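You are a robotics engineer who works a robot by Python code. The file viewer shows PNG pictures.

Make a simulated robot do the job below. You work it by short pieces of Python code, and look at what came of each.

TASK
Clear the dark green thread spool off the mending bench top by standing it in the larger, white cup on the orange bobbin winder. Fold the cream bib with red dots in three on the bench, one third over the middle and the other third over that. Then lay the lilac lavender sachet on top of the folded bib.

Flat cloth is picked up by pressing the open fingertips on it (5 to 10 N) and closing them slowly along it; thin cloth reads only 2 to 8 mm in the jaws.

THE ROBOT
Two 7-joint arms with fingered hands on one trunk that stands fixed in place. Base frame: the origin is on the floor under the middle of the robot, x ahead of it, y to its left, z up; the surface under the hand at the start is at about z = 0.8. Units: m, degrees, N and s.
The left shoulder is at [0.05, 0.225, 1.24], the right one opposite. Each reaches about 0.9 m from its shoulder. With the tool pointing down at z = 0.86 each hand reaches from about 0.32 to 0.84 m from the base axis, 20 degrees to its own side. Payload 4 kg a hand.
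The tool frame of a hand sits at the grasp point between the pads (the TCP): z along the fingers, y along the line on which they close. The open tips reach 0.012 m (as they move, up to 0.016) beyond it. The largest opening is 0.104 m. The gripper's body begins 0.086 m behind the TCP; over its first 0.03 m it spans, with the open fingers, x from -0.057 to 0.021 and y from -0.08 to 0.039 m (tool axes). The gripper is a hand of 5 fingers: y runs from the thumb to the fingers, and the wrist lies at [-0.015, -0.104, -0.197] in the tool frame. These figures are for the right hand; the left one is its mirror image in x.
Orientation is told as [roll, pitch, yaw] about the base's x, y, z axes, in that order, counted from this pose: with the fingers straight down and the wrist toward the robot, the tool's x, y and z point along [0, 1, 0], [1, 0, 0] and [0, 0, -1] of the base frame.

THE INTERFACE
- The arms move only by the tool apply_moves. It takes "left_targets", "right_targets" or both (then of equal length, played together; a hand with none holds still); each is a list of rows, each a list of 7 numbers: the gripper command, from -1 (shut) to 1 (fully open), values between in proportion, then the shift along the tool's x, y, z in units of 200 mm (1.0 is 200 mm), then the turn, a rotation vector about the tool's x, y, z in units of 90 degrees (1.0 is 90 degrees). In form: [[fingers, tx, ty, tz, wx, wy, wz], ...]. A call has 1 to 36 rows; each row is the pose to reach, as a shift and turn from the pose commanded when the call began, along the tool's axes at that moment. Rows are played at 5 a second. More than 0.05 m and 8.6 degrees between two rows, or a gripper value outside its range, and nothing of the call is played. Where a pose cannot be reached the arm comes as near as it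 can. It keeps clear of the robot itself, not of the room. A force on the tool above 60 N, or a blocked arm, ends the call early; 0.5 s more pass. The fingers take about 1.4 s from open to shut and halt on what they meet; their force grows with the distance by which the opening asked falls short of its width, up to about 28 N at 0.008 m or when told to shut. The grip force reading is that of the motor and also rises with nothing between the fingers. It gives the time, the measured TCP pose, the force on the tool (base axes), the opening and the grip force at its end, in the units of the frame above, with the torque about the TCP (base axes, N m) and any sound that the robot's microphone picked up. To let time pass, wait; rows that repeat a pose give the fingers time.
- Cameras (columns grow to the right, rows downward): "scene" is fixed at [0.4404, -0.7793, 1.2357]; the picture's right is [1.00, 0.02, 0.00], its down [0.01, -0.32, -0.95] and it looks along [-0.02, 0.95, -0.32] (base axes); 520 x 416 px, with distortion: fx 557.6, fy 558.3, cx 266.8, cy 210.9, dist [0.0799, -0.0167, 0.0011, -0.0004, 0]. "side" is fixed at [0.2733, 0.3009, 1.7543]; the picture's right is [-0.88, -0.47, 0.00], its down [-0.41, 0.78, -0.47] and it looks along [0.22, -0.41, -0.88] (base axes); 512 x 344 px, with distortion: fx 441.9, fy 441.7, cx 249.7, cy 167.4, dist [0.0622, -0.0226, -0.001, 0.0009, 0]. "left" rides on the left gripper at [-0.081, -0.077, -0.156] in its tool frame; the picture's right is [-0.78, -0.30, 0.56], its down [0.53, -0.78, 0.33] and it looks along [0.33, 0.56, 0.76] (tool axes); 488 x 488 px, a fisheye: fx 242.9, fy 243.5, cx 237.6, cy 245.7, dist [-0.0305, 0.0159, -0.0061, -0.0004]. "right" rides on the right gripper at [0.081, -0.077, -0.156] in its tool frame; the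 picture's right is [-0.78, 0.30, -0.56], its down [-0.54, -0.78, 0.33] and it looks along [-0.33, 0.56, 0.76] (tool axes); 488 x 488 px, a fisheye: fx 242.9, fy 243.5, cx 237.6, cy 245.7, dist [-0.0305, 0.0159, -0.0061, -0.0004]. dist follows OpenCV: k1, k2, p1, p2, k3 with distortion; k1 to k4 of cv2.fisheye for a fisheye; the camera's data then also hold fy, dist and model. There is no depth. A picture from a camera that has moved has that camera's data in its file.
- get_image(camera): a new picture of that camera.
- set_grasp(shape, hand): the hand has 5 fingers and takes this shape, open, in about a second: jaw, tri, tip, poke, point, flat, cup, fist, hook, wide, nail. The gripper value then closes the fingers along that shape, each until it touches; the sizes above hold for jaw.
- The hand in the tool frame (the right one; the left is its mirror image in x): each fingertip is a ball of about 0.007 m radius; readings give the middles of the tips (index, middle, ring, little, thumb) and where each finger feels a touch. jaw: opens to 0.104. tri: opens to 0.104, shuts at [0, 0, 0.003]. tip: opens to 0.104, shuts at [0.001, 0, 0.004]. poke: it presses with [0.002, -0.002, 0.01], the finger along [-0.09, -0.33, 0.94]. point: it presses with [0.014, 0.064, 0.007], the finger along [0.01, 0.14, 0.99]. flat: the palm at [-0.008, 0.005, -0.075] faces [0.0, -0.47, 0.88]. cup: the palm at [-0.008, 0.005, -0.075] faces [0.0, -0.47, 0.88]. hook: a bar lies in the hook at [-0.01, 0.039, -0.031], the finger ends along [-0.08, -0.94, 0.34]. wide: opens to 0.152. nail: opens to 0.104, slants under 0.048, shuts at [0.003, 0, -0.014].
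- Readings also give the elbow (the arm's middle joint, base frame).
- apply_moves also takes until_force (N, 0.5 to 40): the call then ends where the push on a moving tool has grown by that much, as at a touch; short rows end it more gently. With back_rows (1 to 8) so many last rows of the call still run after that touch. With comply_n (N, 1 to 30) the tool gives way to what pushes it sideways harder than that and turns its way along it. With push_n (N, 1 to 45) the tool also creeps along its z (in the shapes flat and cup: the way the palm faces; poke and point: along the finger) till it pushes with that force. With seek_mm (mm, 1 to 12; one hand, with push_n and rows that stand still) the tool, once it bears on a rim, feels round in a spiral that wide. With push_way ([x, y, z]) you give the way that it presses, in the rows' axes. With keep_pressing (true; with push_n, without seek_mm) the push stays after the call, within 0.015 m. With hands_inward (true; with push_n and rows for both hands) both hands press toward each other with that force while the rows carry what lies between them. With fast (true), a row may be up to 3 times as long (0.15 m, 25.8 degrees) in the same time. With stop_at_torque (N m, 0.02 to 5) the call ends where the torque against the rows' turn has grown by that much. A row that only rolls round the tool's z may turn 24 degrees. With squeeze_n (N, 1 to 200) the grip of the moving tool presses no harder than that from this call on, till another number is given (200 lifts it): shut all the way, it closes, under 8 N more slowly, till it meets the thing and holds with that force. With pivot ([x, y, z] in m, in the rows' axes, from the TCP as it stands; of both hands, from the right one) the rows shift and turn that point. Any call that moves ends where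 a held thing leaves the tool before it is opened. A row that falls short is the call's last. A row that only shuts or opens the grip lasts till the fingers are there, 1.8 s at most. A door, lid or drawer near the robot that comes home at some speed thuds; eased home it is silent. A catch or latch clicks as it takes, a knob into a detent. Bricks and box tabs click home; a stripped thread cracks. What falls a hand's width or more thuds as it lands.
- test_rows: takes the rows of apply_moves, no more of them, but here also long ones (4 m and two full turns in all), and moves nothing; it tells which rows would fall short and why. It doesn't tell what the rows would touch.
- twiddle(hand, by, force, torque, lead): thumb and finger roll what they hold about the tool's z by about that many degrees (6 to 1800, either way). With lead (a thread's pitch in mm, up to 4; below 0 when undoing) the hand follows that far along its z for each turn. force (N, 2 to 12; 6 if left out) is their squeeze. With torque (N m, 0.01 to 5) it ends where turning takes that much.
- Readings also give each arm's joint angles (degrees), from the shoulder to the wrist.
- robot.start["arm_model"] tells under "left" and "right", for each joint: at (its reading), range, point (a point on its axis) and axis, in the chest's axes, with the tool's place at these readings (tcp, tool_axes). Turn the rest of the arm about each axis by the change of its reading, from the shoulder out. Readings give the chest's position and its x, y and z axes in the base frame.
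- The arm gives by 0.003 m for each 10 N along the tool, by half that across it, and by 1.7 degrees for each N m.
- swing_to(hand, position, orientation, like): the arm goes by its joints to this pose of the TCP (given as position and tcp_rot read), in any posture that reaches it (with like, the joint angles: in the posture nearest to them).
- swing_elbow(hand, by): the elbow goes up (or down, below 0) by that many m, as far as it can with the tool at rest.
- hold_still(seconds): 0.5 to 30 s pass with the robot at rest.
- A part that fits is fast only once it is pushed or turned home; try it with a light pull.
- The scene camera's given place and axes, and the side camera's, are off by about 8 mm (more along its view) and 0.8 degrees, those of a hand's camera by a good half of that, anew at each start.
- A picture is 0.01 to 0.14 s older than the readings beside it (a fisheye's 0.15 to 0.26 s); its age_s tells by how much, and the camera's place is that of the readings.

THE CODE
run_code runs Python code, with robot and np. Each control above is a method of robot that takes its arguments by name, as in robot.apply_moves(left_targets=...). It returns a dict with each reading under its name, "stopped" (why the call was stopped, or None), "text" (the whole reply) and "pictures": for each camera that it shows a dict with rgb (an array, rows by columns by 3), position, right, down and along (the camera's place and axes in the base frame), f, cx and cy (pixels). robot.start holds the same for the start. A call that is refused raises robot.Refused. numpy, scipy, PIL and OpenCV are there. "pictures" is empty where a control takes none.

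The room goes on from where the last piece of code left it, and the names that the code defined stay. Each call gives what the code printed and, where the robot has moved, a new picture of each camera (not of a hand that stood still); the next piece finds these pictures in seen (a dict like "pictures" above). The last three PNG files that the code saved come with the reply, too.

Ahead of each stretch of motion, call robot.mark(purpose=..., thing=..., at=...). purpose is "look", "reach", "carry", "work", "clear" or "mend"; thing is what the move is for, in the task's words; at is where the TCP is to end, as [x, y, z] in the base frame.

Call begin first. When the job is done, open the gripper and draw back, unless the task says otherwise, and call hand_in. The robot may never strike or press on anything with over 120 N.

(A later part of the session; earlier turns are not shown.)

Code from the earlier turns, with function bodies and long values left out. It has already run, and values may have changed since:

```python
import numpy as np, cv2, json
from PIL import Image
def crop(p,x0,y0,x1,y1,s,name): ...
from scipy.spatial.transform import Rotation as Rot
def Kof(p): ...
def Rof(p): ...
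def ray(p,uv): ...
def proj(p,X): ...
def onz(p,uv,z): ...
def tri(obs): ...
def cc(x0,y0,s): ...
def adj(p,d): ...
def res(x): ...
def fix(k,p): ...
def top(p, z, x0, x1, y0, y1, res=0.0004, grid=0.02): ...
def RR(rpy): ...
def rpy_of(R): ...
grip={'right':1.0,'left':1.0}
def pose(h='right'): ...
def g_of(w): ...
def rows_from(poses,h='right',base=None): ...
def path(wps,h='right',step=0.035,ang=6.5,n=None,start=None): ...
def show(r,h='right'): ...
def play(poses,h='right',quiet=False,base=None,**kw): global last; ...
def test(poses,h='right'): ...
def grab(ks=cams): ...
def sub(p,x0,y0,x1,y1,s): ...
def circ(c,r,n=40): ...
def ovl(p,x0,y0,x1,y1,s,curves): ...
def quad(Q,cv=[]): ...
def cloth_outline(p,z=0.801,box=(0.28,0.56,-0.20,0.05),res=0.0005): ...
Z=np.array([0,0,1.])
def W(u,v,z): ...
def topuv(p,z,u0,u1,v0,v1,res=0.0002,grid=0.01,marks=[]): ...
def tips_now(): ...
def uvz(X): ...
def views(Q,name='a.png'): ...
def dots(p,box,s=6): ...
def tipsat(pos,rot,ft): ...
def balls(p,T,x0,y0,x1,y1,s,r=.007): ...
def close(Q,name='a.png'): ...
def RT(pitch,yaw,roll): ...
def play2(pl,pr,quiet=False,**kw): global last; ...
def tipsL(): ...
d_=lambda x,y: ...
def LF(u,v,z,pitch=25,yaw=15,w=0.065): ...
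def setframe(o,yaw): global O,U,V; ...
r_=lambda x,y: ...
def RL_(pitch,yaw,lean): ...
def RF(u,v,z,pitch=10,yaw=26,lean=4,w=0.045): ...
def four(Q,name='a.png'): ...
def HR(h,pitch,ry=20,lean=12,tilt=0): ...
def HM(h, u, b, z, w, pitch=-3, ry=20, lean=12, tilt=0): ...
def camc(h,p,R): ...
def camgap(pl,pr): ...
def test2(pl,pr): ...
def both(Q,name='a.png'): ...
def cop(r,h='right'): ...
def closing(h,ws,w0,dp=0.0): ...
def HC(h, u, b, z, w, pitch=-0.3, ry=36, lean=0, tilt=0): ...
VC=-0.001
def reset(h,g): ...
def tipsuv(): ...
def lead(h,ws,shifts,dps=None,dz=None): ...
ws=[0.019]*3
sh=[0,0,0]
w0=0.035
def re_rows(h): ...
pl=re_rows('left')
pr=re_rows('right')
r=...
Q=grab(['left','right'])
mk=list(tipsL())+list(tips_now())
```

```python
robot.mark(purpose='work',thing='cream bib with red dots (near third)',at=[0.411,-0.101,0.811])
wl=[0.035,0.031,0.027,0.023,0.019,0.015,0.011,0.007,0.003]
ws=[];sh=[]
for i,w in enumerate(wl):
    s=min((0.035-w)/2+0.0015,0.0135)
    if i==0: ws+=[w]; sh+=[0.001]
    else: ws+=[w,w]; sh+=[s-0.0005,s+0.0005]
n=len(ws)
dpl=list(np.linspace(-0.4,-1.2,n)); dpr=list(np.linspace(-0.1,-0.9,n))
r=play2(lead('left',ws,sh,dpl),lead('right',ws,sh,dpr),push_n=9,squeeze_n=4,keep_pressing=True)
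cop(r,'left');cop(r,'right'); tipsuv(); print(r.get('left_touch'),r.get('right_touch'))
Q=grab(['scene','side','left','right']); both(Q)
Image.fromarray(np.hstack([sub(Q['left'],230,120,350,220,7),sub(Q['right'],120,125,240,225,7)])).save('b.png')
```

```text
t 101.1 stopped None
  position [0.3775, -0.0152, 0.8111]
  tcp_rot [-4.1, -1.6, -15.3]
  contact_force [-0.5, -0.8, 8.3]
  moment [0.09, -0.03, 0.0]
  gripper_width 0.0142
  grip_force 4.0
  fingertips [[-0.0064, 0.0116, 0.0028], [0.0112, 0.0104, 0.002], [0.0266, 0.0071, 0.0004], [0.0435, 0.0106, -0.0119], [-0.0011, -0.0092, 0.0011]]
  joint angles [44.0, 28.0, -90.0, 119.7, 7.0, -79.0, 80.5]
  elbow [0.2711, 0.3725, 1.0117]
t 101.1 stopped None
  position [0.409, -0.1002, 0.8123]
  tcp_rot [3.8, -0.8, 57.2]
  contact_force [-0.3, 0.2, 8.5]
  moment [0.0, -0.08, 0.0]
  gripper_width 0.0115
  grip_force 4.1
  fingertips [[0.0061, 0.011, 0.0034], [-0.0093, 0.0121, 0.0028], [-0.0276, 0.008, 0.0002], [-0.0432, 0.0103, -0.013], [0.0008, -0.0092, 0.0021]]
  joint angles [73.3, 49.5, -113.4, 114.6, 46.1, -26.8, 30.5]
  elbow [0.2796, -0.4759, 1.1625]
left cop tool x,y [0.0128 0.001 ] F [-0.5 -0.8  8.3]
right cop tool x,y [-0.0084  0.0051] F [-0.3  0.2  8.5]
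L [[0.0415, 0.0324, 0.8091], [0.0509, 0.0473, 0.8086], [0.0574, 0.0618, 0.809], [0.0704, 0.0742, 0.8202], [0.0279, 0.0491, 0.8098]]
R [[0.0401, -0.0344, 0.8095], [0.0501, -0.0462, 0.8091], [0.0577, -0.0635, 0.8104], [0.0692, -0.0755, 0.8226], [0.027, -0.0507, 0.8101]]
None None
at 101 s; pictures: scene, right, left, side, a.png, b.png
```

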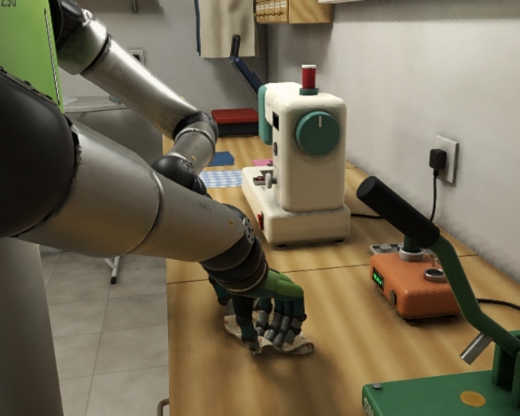

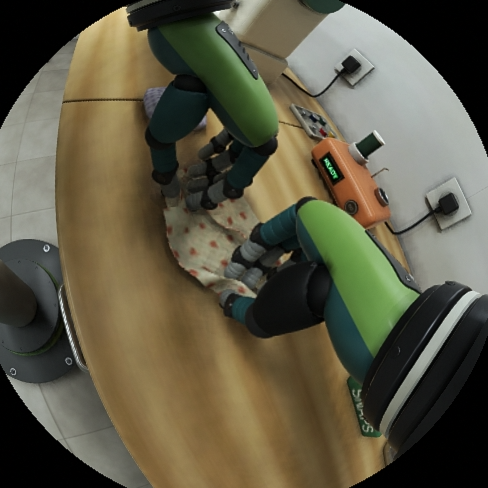

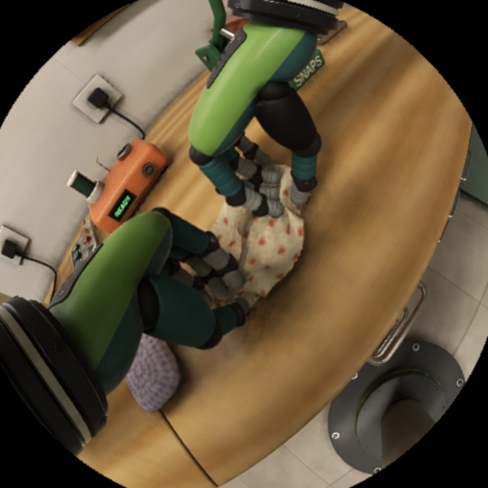

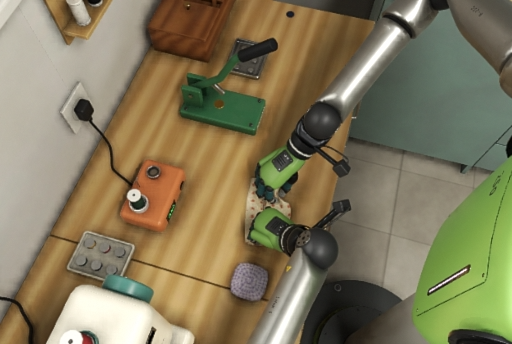

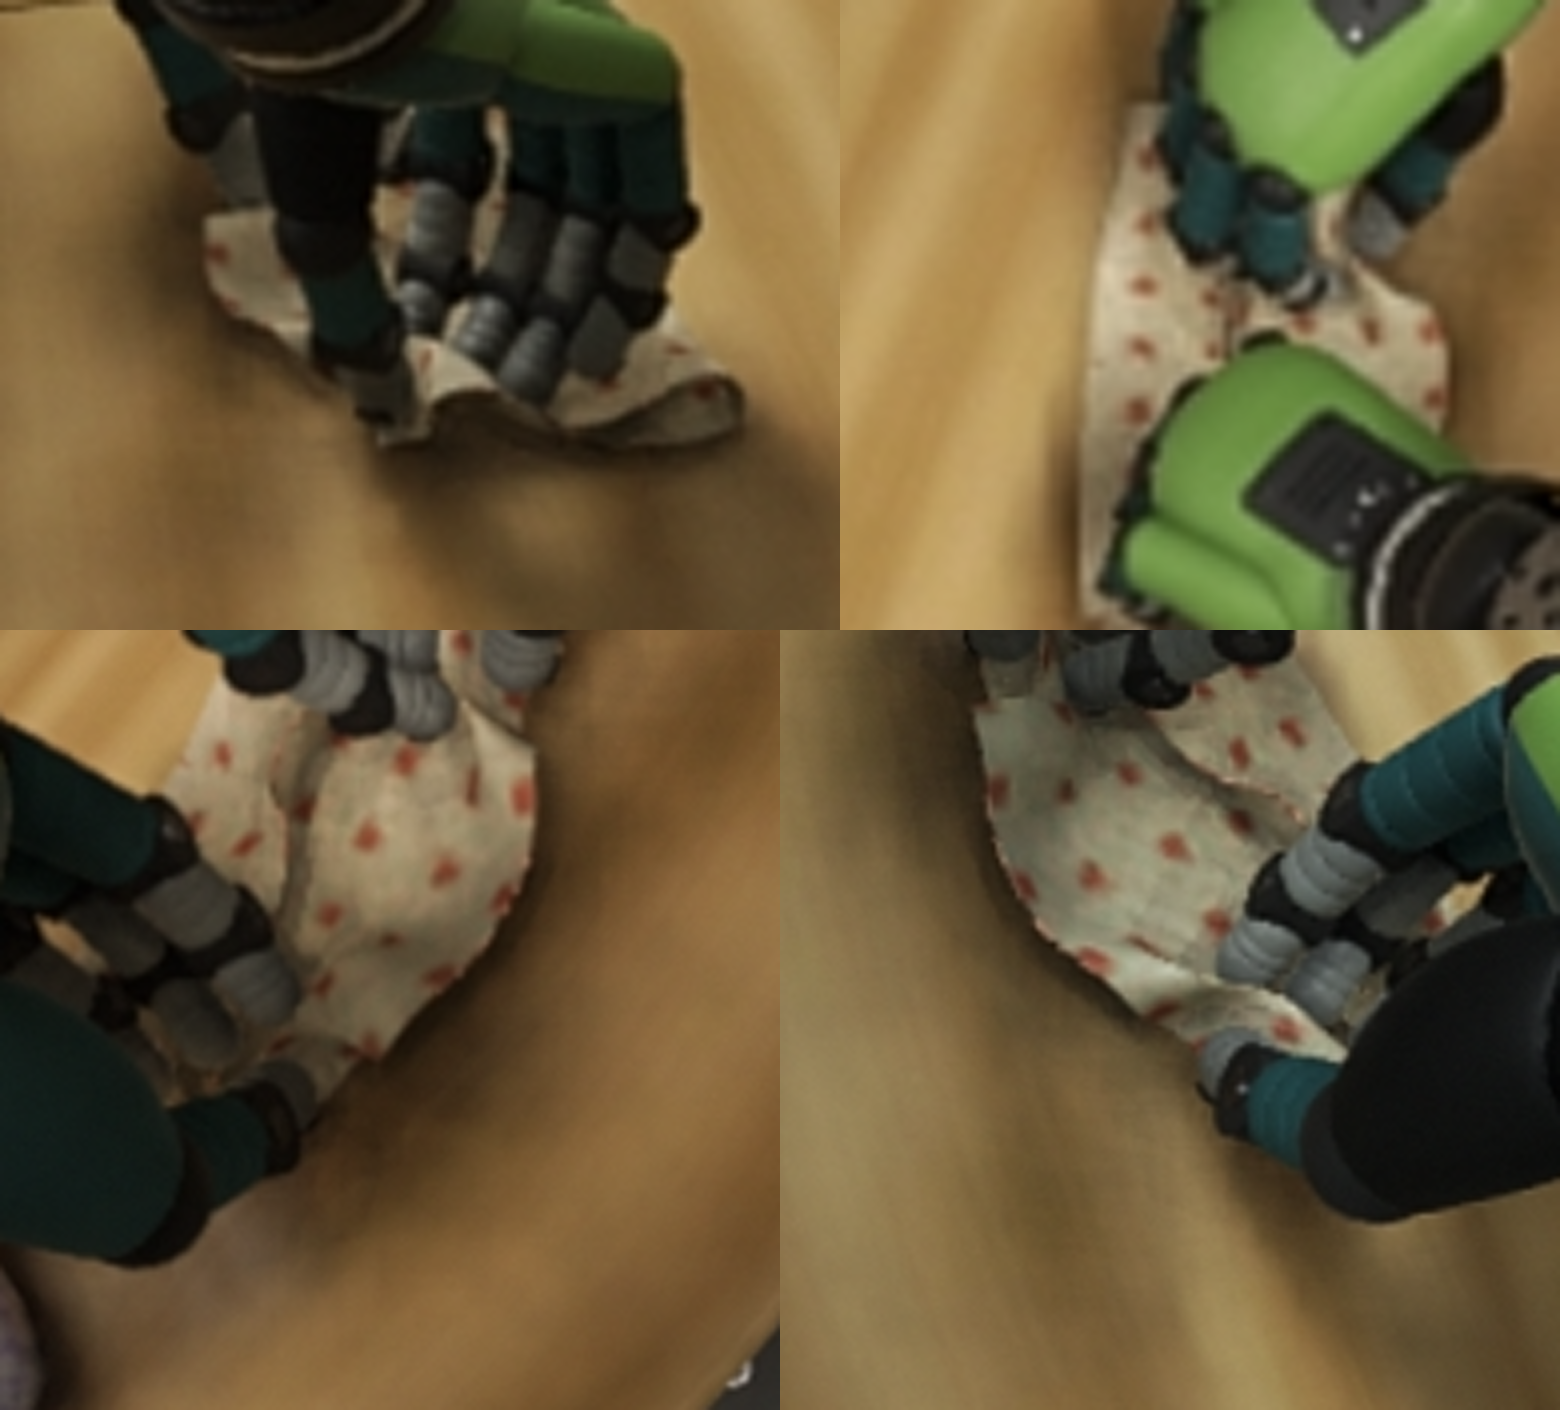

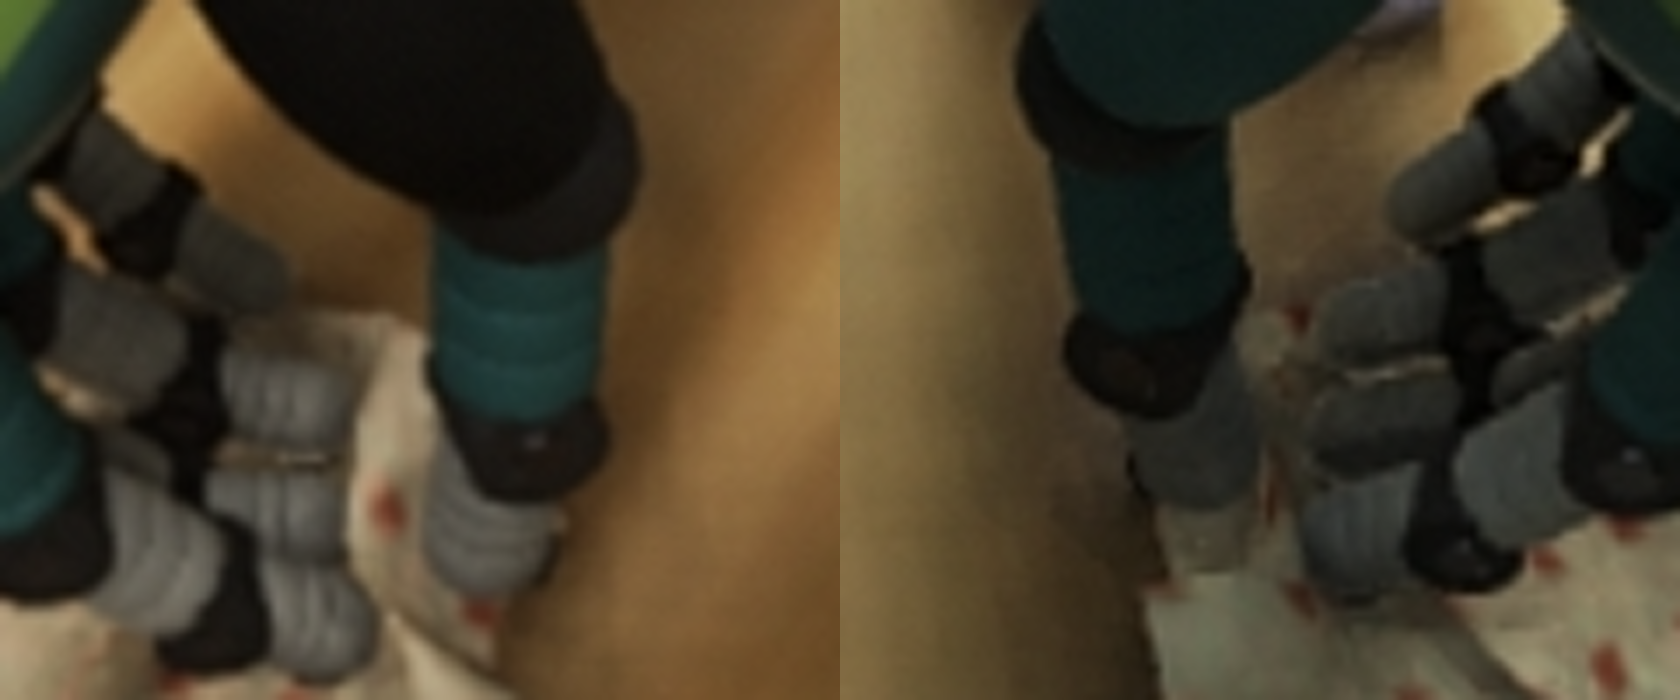

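```python
def avg(k,n=4):
    ps=[grab([k])[k] for _ in range(n)]; q=dict(ps[0]); q['rgb']=np.mean([p['rgb'].astype(float) for p in ps],0).astype(np.uint8); return q
def bright(im,g=0.6): return (255*(im/255.)**g).astype(np.uint8)
QL=avg('left');QR=avg('right')
Image.fromarray(bright(np.hstack([sub(QL,195,260,275,340,11),sub(QR,145,155,225,235,11)]))).save('b.png')
Image.fromarray(bright(np.hstack([sub(QL,245,160,325,240,11),sub(QR,195,250,275,330,11)]))).save('c.png')
```

```text
at 101 s; pictures: b.png, c.png
```

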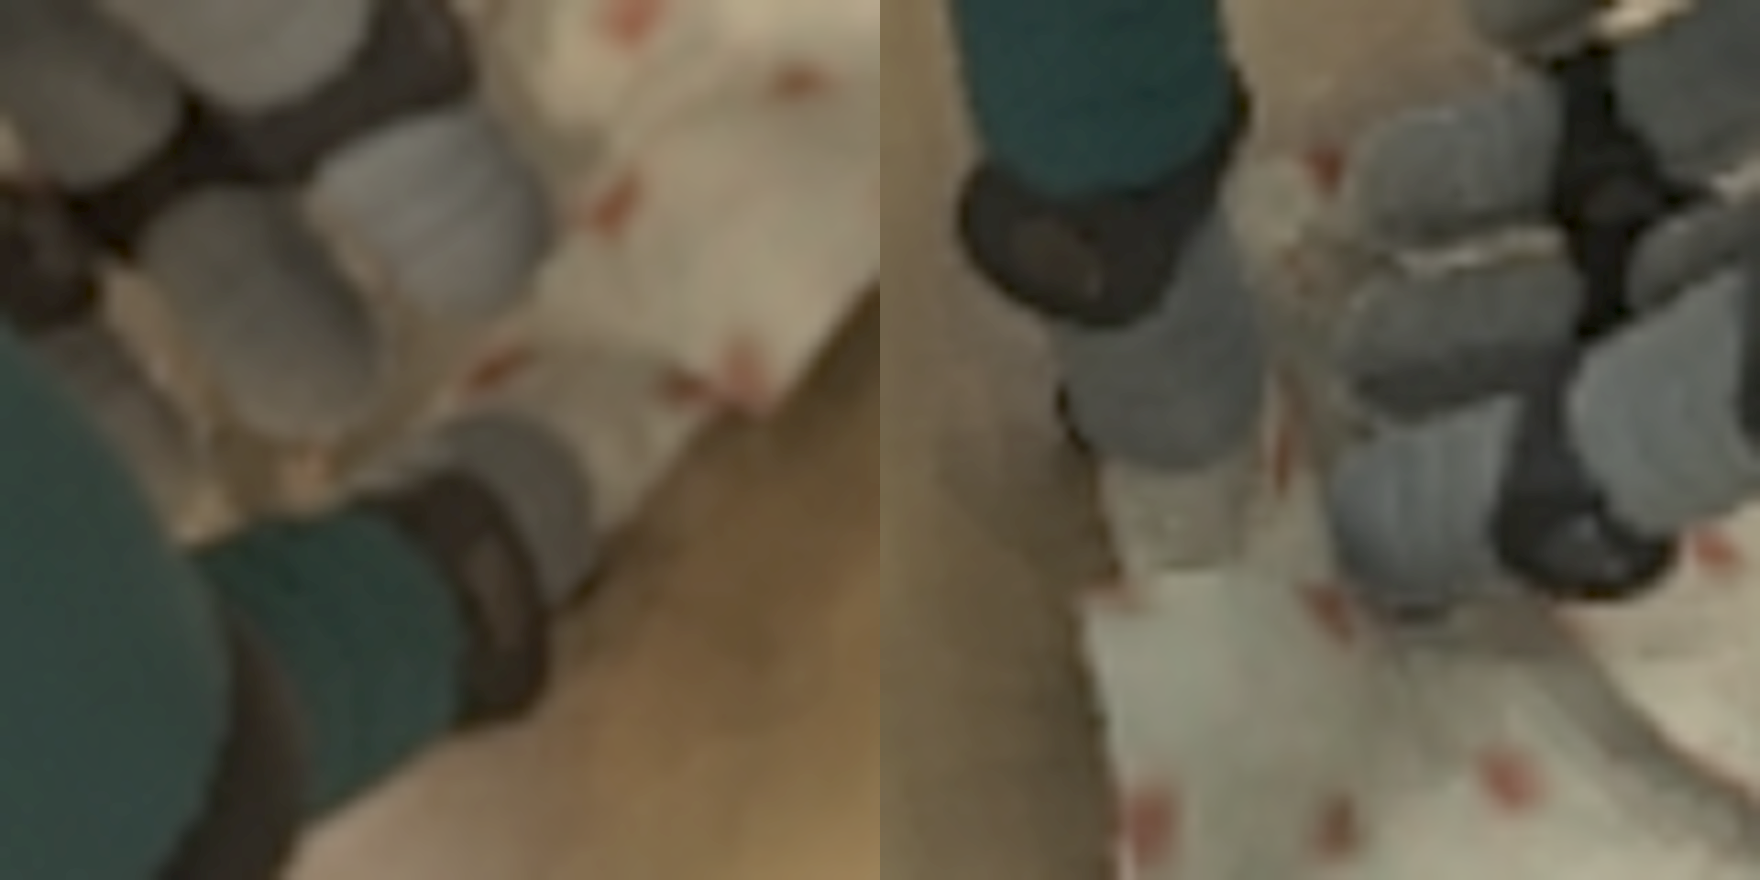

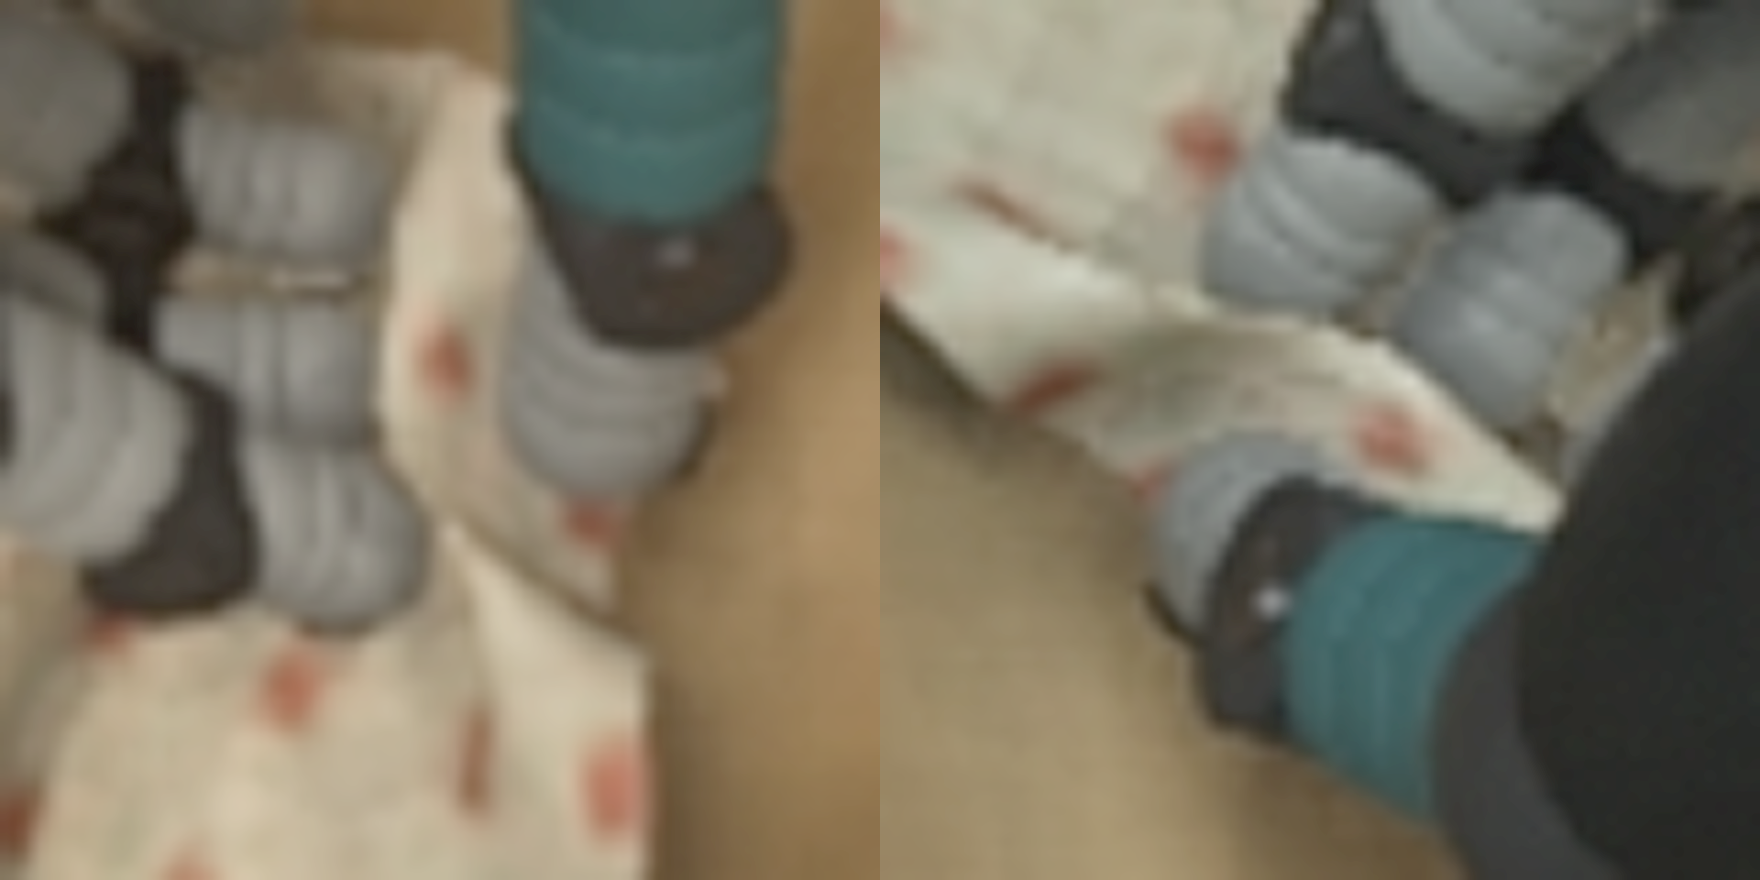

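```python
def hold(h,g,n): 
    p,R=pose(h); return [(p,R,g)]*n
r=play2(hold('left',-1,3),hold('right',-1,3),push_n=3,squeeze_n=6); tipsuv()
def HT(h,u,b,z,g,pitch=0,ry=36,lean=4,tilt=0):
    s=1 if h=='right' else -1
    return (W(u,VC-s*b,z),HR(h,pitch,ry,lean,tilt),g)
for h in ('left','right'): print(h,uvz(pose(h)[0]).round(4))
def lift_rows(h):
    a=uvz(pose(h)[0]).ravel(); b=abs(a[1]-VC)
    return [HT(h,a[0]+du,b+db,a[2]+dz,-1,pitch=-1,ry=ry) for du,db,dz,ry in [(0,0,0.004,36),(0.002,0.001,0.008,35),(0.006,0.002,0.012,33),(0.011,0.004,0.015,30),(0.016,0.006,0.016,28),(0.019,0.007,0.016,27)]]
pl=lift_rows('left'); pr=lift_rows('right'); test2(pl,pr); print(camgap(pl,pr))
Q=grab(['scene','side','left','right']); both(Q)
```

```text
t 102.2 stopped None
  position [0.3767, -0.0153, 0.812]
  tcp_rot [-4.1, -1.6, -15.1]
  contact_force [1.1, -0.1, 3.9]
  moment [0.08, -0.07, -0.02]
  gripper_width 0.01
  grip_force 6.2
  fingertips [[-0.0062, 0.0093, 0.0036], [0.012, 0.0091, 0.0021], [0.0275, 0.0076, -0.0007], [0.0433, 0.0093, -0.0115], [0.0001, -0.0056, 0.0001]]
  joint angles [44.0, 28.1, -89.9, 119.9, 7.1, -79.2, 80.5]
  elbow [0.2711, 0.3725, 1.0117]
t 102.2 stopped None
  position [0.4087, -0.1011, 0.8126]
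  tcp_rot [3.9, -0.9, 57.1]
  contact_force [0.3, -0.5, 4.2]
  moment [0.01, 0.0, -0.02]
  gripper_width 0.0087
  grip_force 6.5
  fingertips [[0.0061, 0.0091, 0.0032], [-0.0097, 0.0096, 0.0025], [-0.0279, 0.0069, -0.0006], [-0.0432, 0.0088, -0.0132], [0.001, -0.0061, 0.001]]
  joint angles [73.2, 49.6, -113.5, 114.5, 46.1, -26.5, 30.4]
  elbow [0.2795, -0.4801, 1.1633]
L [[0.039, 0.0341, 0.8091], [0.0495, 0.049, 0.8093], [0.0575, 0.0625, 0.8109], [0.0684, 0.0751, 0.8206], [0.0307, 0.0482, 0.8117]]
R [[0.038, -0.0363, 0.81], [0.0478, -0.0487, 0.8096], [0.0564, -0.0652, 0.8114], [0.0673, -0.0772, 0.823], [0.0288, -0.0495, 0.8116]]
left [[0.0352 0.0448 0.812 ]]
right [[ 0.0344 -0.0468  0.8126]]
every row is in reach
left fingertips at the last pose, as now bent (base frame): [[0.4, -0.008, 0.823], [0.401, 0.009, 0.823], [0.401, 0.025, 0.824], [0.405, 0.041, 0.835], [0.385, -0.001, 0.825]]
right fingertips at the last pose, as now bent (base frame): [[0.431, -0.09, 0.823], [0.444, -0.1, 0.823], [0.455, -0.115, 0.824], [0.468, -0.124, 0.835], [0.425, -0.105, 0.824]]
[0.075 0.073 0.067 0.059 0.055 0.053]
at 102 s; pictures: scene, left, side, a.png
```

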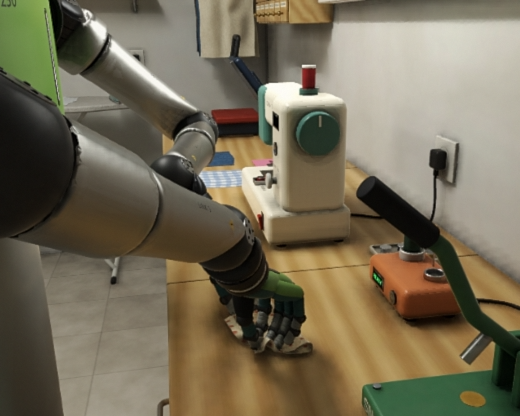

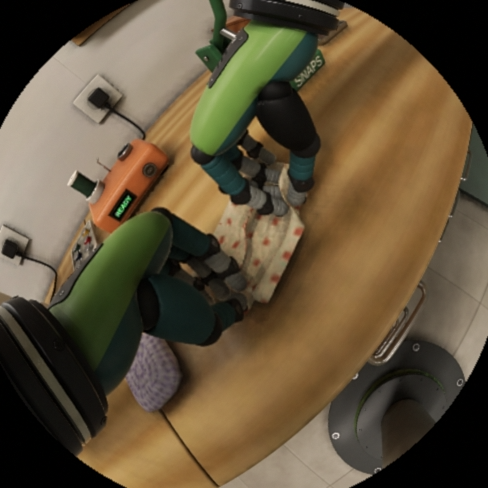

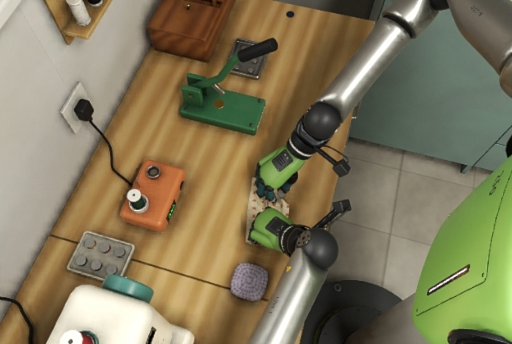

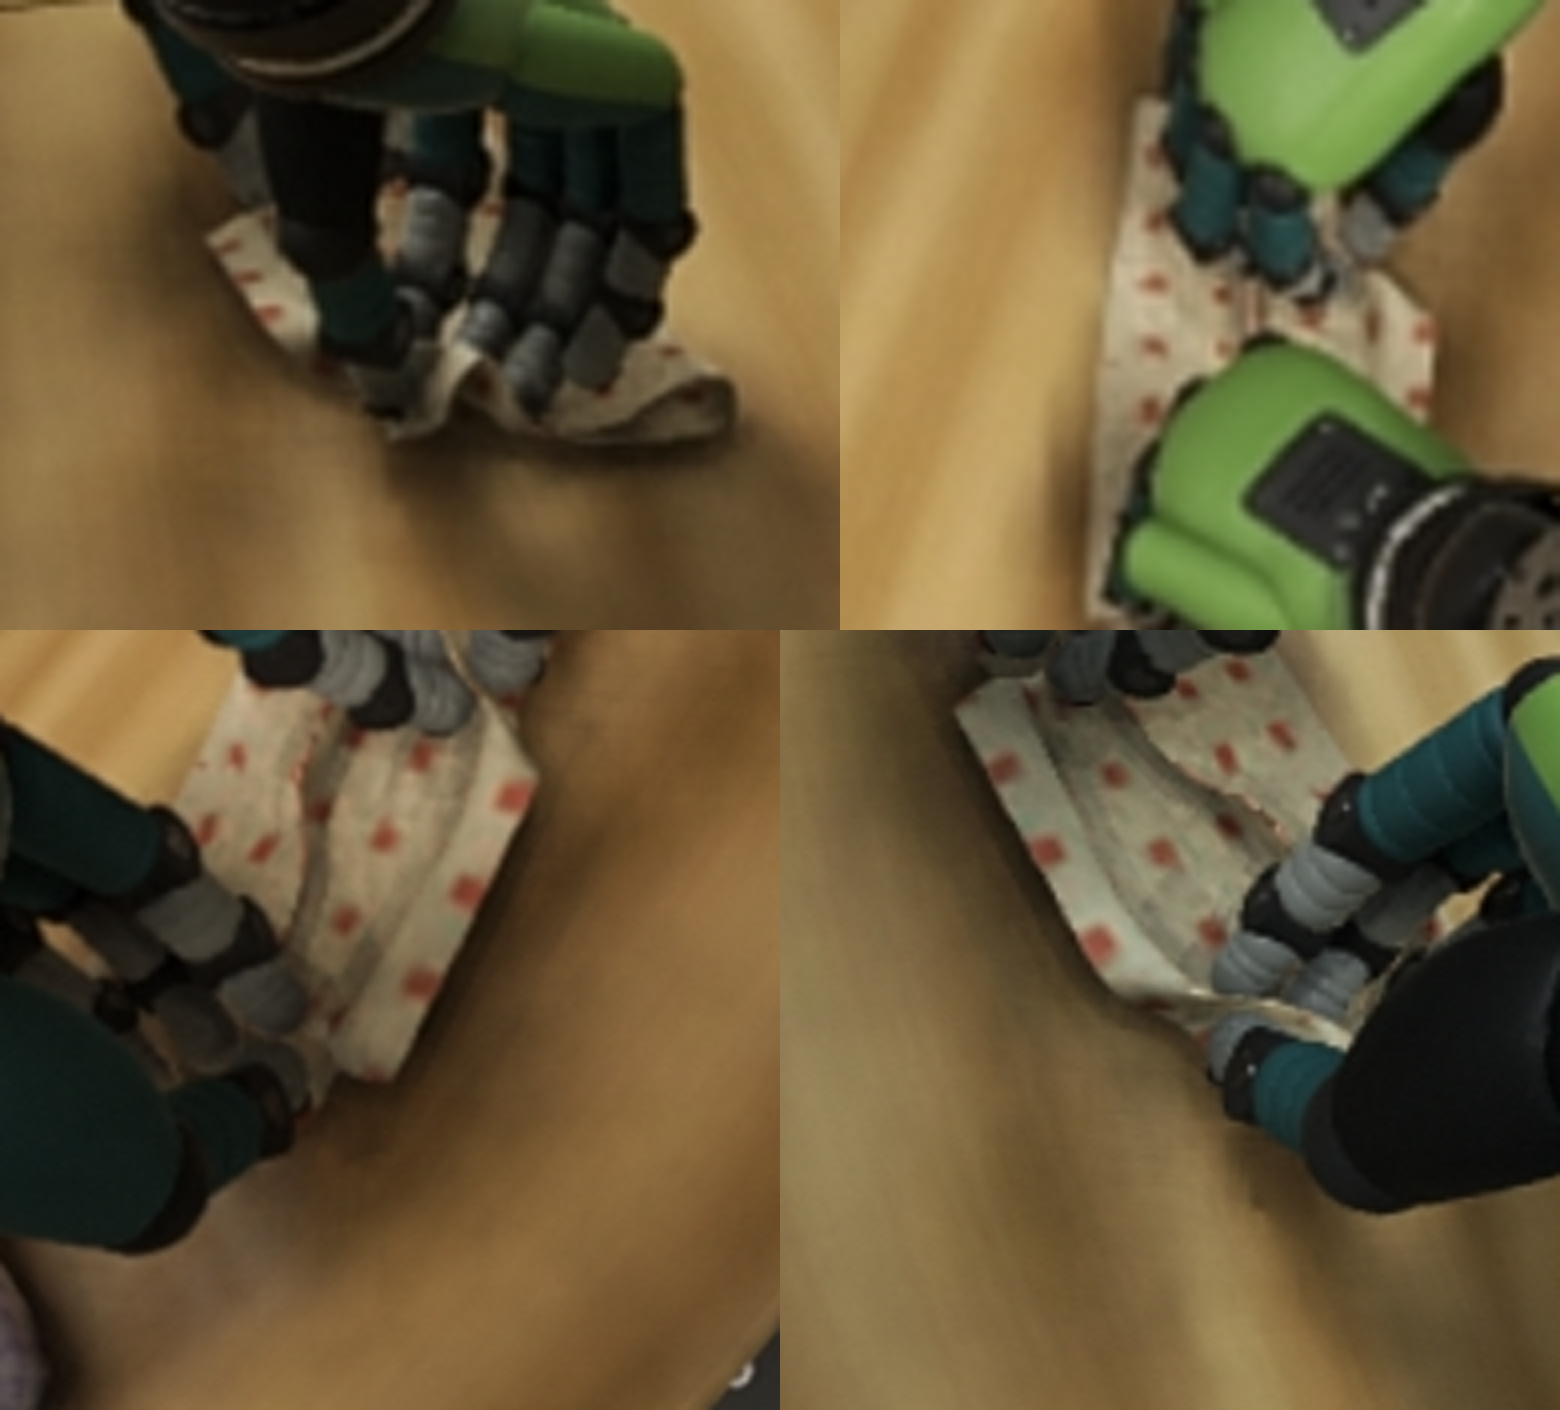

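```python
def lift_rows(h):
    a=uvz(pose(h)[0]).ravel(); b=abs(a[1]-VC)
    return [HT(h,a[0]+du,b+db,a[2]+dz,-1,pitch=-1,ry=ry) for du,db,dz,ry in [(0,0,0.003,36),(0.002,0.001,0.007,35),(0.006,0.002,0.011,34),(0.011,0.004,0.014,32),(0.016,0.006,0.015,30),(0.019,0.007,0.015,29)]]
pl=lift_rows('left'); pr=lift_rows('right'); print(camgap(pl,pr))
robot.mark(purpose='work',thing='cream bib with red dots (fold the near third over)',at=[float(x) for x in np.round(pr[-1][0],4)])
r=play2(pl,pr); tipsuv()
Q=grab(['scene','side','left','right']); both(Q)
Image.fromarray(bright(np.hstack([sub(Q['left'],190,150,350,340,5),sub(Q['right'],130,150,290,340,5)]),0.75)).save('b.png')
```

```text
[0.075 0.073 0.071 0.067 0.063 0.061]
t 103.9 stopped None
  position [0.3919, -0.0024, 0.8243]
  tcp_rot [-4.0, -0.5, -8.2]
  contact_force [0.6, -0.6, -0.4]
  moment [0.03, -0.02, -0.01]
  gripper_width 0.0095
  grip_force 5.9
  fingertips [[-0.0062, 0.0093, 0.0036], [0.0114, 0.0094, 0.0027], [0.0275, 0.0076, -0.0007], [0.0431, 0.0078, -0.0123], [0.0001, -0.0056, 0.0001]]
  joint angles [44.0, 28.0, -86.5, 120.1, 9.1, -84.4, 83.1]
  elbow [0.2732, 0.3707, 1.0121]
t 103.9 stopped None
  position [0.4298, -0.1009, 0.825]
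  tcp_rot [4.0, -0.8, 49.9]
  contact_force [-0.4, 1.0, -0.2]
  moment [-0.02, 0.02, -0.02]
  gripper_width 0.0075
  grip_force 6.0
  fingertips [[0.0061, 0.0091, 0.0032], [-0.0102, 0.0099, 0.0028], [-0.0287, 0.0055, 0.0003], [-0.0428, 0.0086, -0.013], [0.001, -0.0061, 0.001]]
  joint angles [71.6, 50.1, -108.5, 114.9, 43.2, -31.6, 37.9]
  elbow [0.2705, -0.4786, 1.1576]
L [[0.059, 0.0413, 0.8212], [0.0676, 0.0566, 0.8209], [0.074, 0.0717, 0.8231], [0.0821, 0.086, 0.8336], [0.0491, 0.0542, 0.8241]]
R [[0.0591, -0.0442, 0.8224], [0.0677, -0.058, 0.8216], [0.0728, -0.0765, 0.8228], [0.0827, -0.0882, 0.8351], [0.0483, -0.0561, 0.824]]
at 104 s; pictures: scene, right, left, side, a.png, b.png
```

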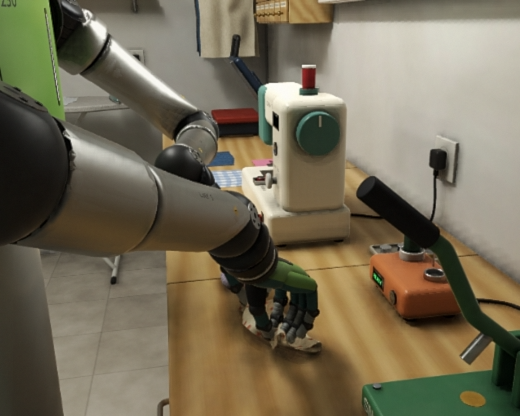

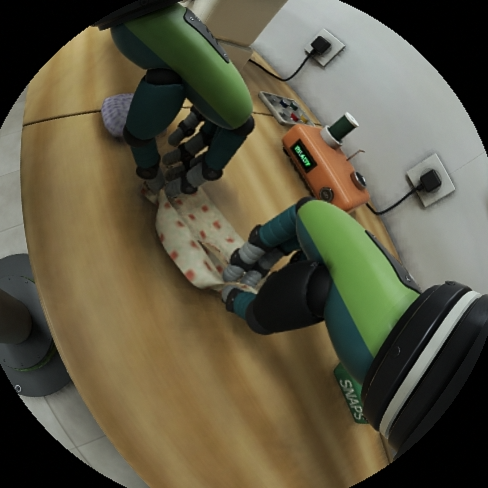

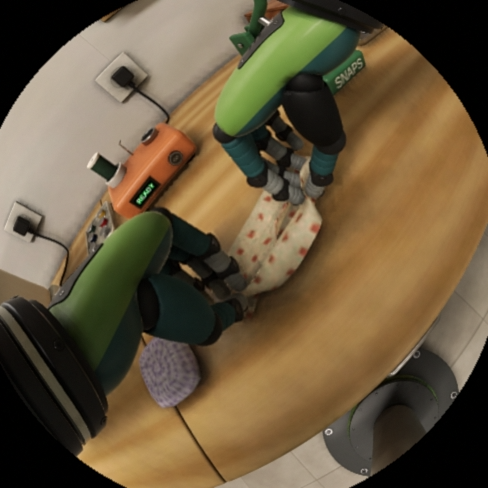

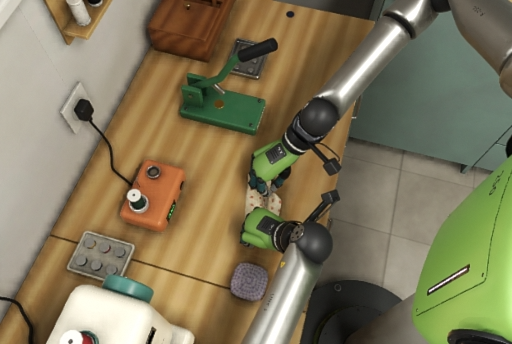

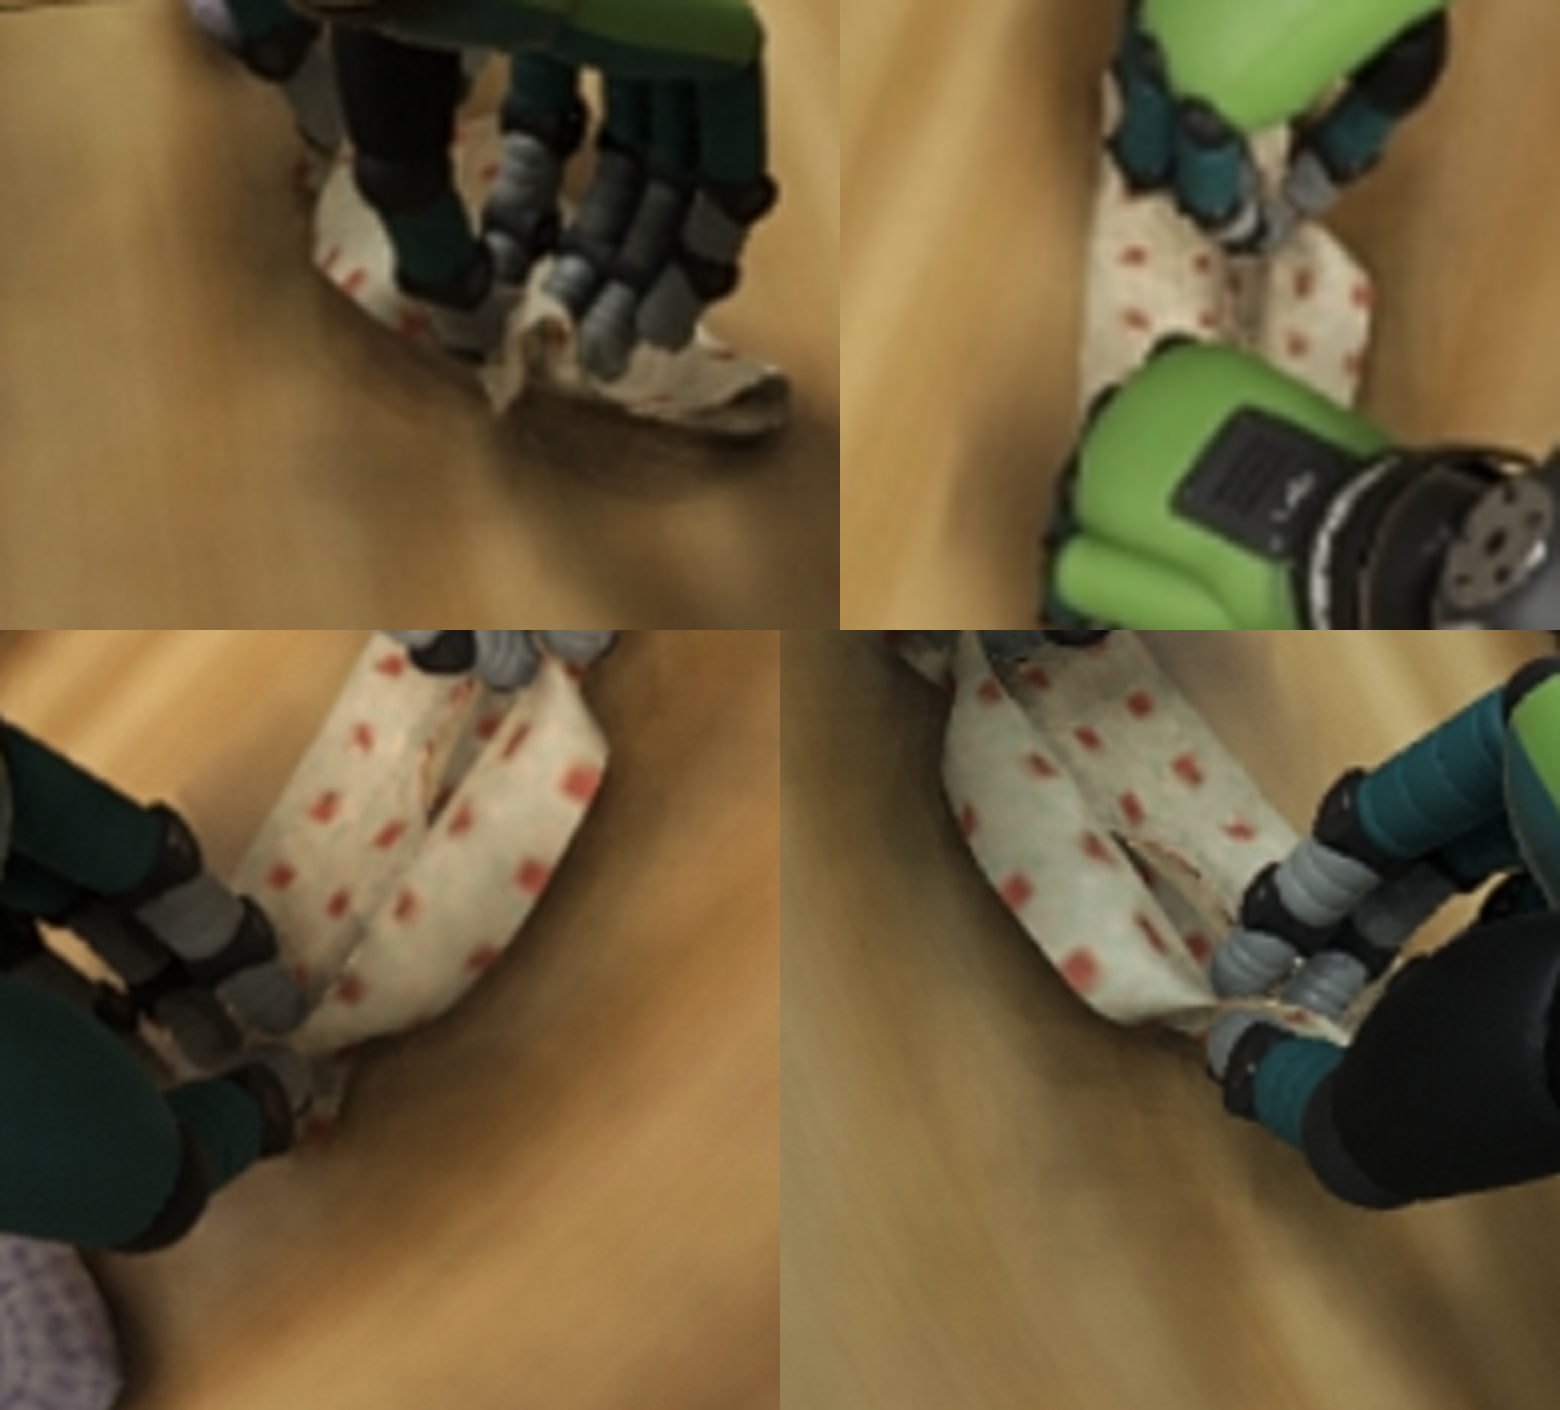

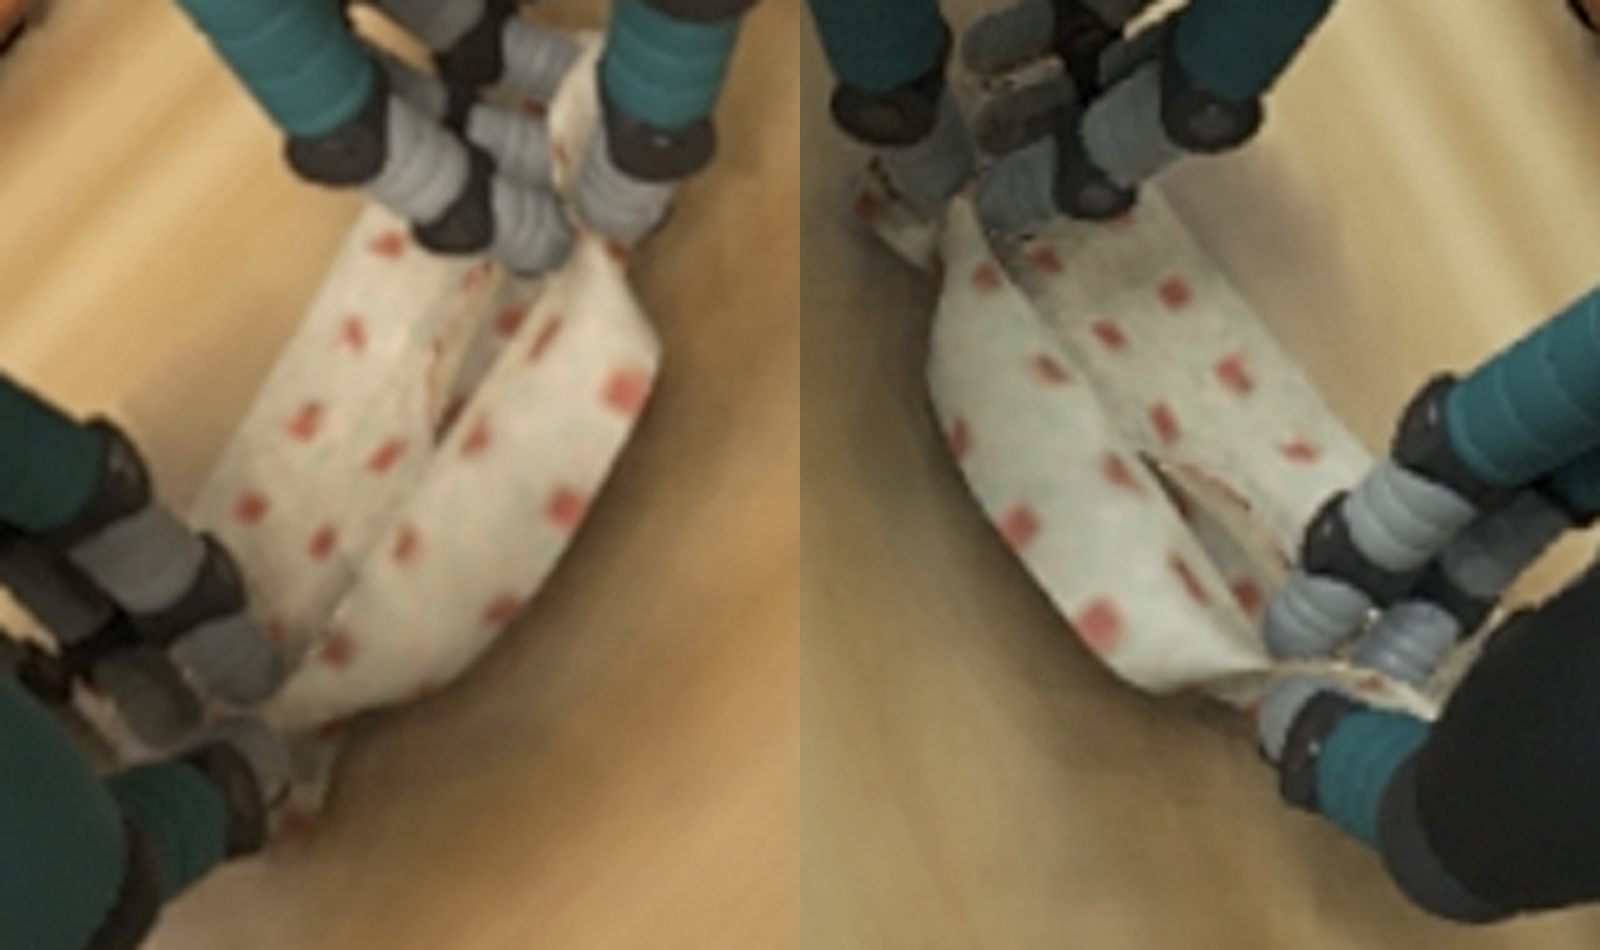

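```python
L=lambda x,y:(Q['left'],(190+x/5-.5,150+y/5-.5)); Rr=lambda x,y:(Q['right'],(130+(x-800)/5-.5,150+y/5-.5))
Sd=lambda x,y:(Q['side'],(215+(x-840)/8-.5,165+y/8-.5)); Sc=lambda x,y:(Q['scene'],(190+x/6-.5,280+y/6-.5))
pts={'hem1':[L(625,392),Rr(1098,625),Sd(1360,295),Sc(412,322)],'hem2':[L(565,508),Rr(1020,525),Sd(1352,362),Sc(352,280)],'hem3':[L(503,610),Rr(960,437),Sc(330,260)],
'row2a':[L(543,338),Rr(1188,578),Sd(1302,282)],'row2b':[L(476,438),Rr(1122,470),Sd(1297,345)],'row2c':[L(405,543),Rr(1050,368)],'row2d':[L(337,650),Rr(987,277)],
'flapfar1':[L(353,333),Rr(1298,450),Sd(1136,320)],'flapfar2':[L(305,420),Rr(1235,373)],'flapfar3':[L(250,508),Rr(1175,293)],'flapnear2':[L(385,455),Rr(1162,422)],'flapnear3':[L(322,543),Rr(1108,333)],
'Lcorner':[L(295,828),Rr(868,205),Sc(305,175)],'hemkinkR':[L(660,352),Rr(1150,692),Sd(1372,272)]}
for k,v in pts.items():
    x=tri(v); X=x[0] if isinstance(x,tuple) else x
    print(k,uvz(X).round(4),x[1] if isinstance(x,tuple) else '')
Image.fromarray(bright(sub(avg('scene'),230,290,330,365,14),0.7)).save('b.png')
```

```text
hem1 [[ 0.0367 -0.0252  0.811 ]] [array([ 0.7, -1.9]), array([4.4, 4.1]), array([-2.5,  1.4]), array([-5.1, -0.5])]
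hem2 [[ 0.0335 -0.0037  0.8121]] [array([ 1.3, -2.1]), array([2.7, 3.3]), array([-1. ,  1.6]), array([-1.9, -1.2])]
hem3 [[0.0369 0.0178 0.8036]] [array([-1.2,  1.2]), array([1.2, 1.6]), array([-0.4, -0.2])]
row2a [[ 0.0475 -0.0233  0.8242]] [array([ 0.7, -1.9]), array([1.1, 0. ]), array([0.2, 1. ])]
row2b [[ 0.0469 -0.0034  0.8262]] [array([ 0.2, -2.1]), array([0.5, 0.1]), array([0.3, 0.9])]
row2c [[0.047  0.0174 0.8245]] [array([0., 0.]), array([ 0., -0.])]
row2d [[0.0471 0.0369 0.823 ]] [array([-0.1, -0.1]), array([-0.1,  0.1])]
flapfar1 [[ 0.0939 -0.0137  0.8065]] [array([ 0.3, -1.5]), array([0.6, 0.2]), array([0.2, 0.9])]
flapfar2 [[0.0937 0.0064 0.8032]] [array([-0.3, -0.2]), array([-0.3,  0.2])]
flapfar3 [[0.0921 0.0261 0.8039]] [array([-0.4, -0.3]), array([-0.4,  0.3])]
flapnear2 [[0.0728 0.0046 0.8043]] [array([0.1, 0. ]), array([ 0.1, -0. ])]
flapnear3 [[0.0726 0.024  0.8057]] [array([-0.2, -0.2]), array([-0.2,  0.1])]
Lcorner [[0.0469 0.0681 0.7998]] [array([-0.8,  0.9]), array([0.3, 1.5]), array([ 0.1, -0.4])]
hemkinkR [[ 0.0299 -0.0318  0.8213]] [array([ 1.8, -3.2]), array([-2.8, -1.5]), array([-0.6,  0.2])]
at 104 s; pictures: b.png
```

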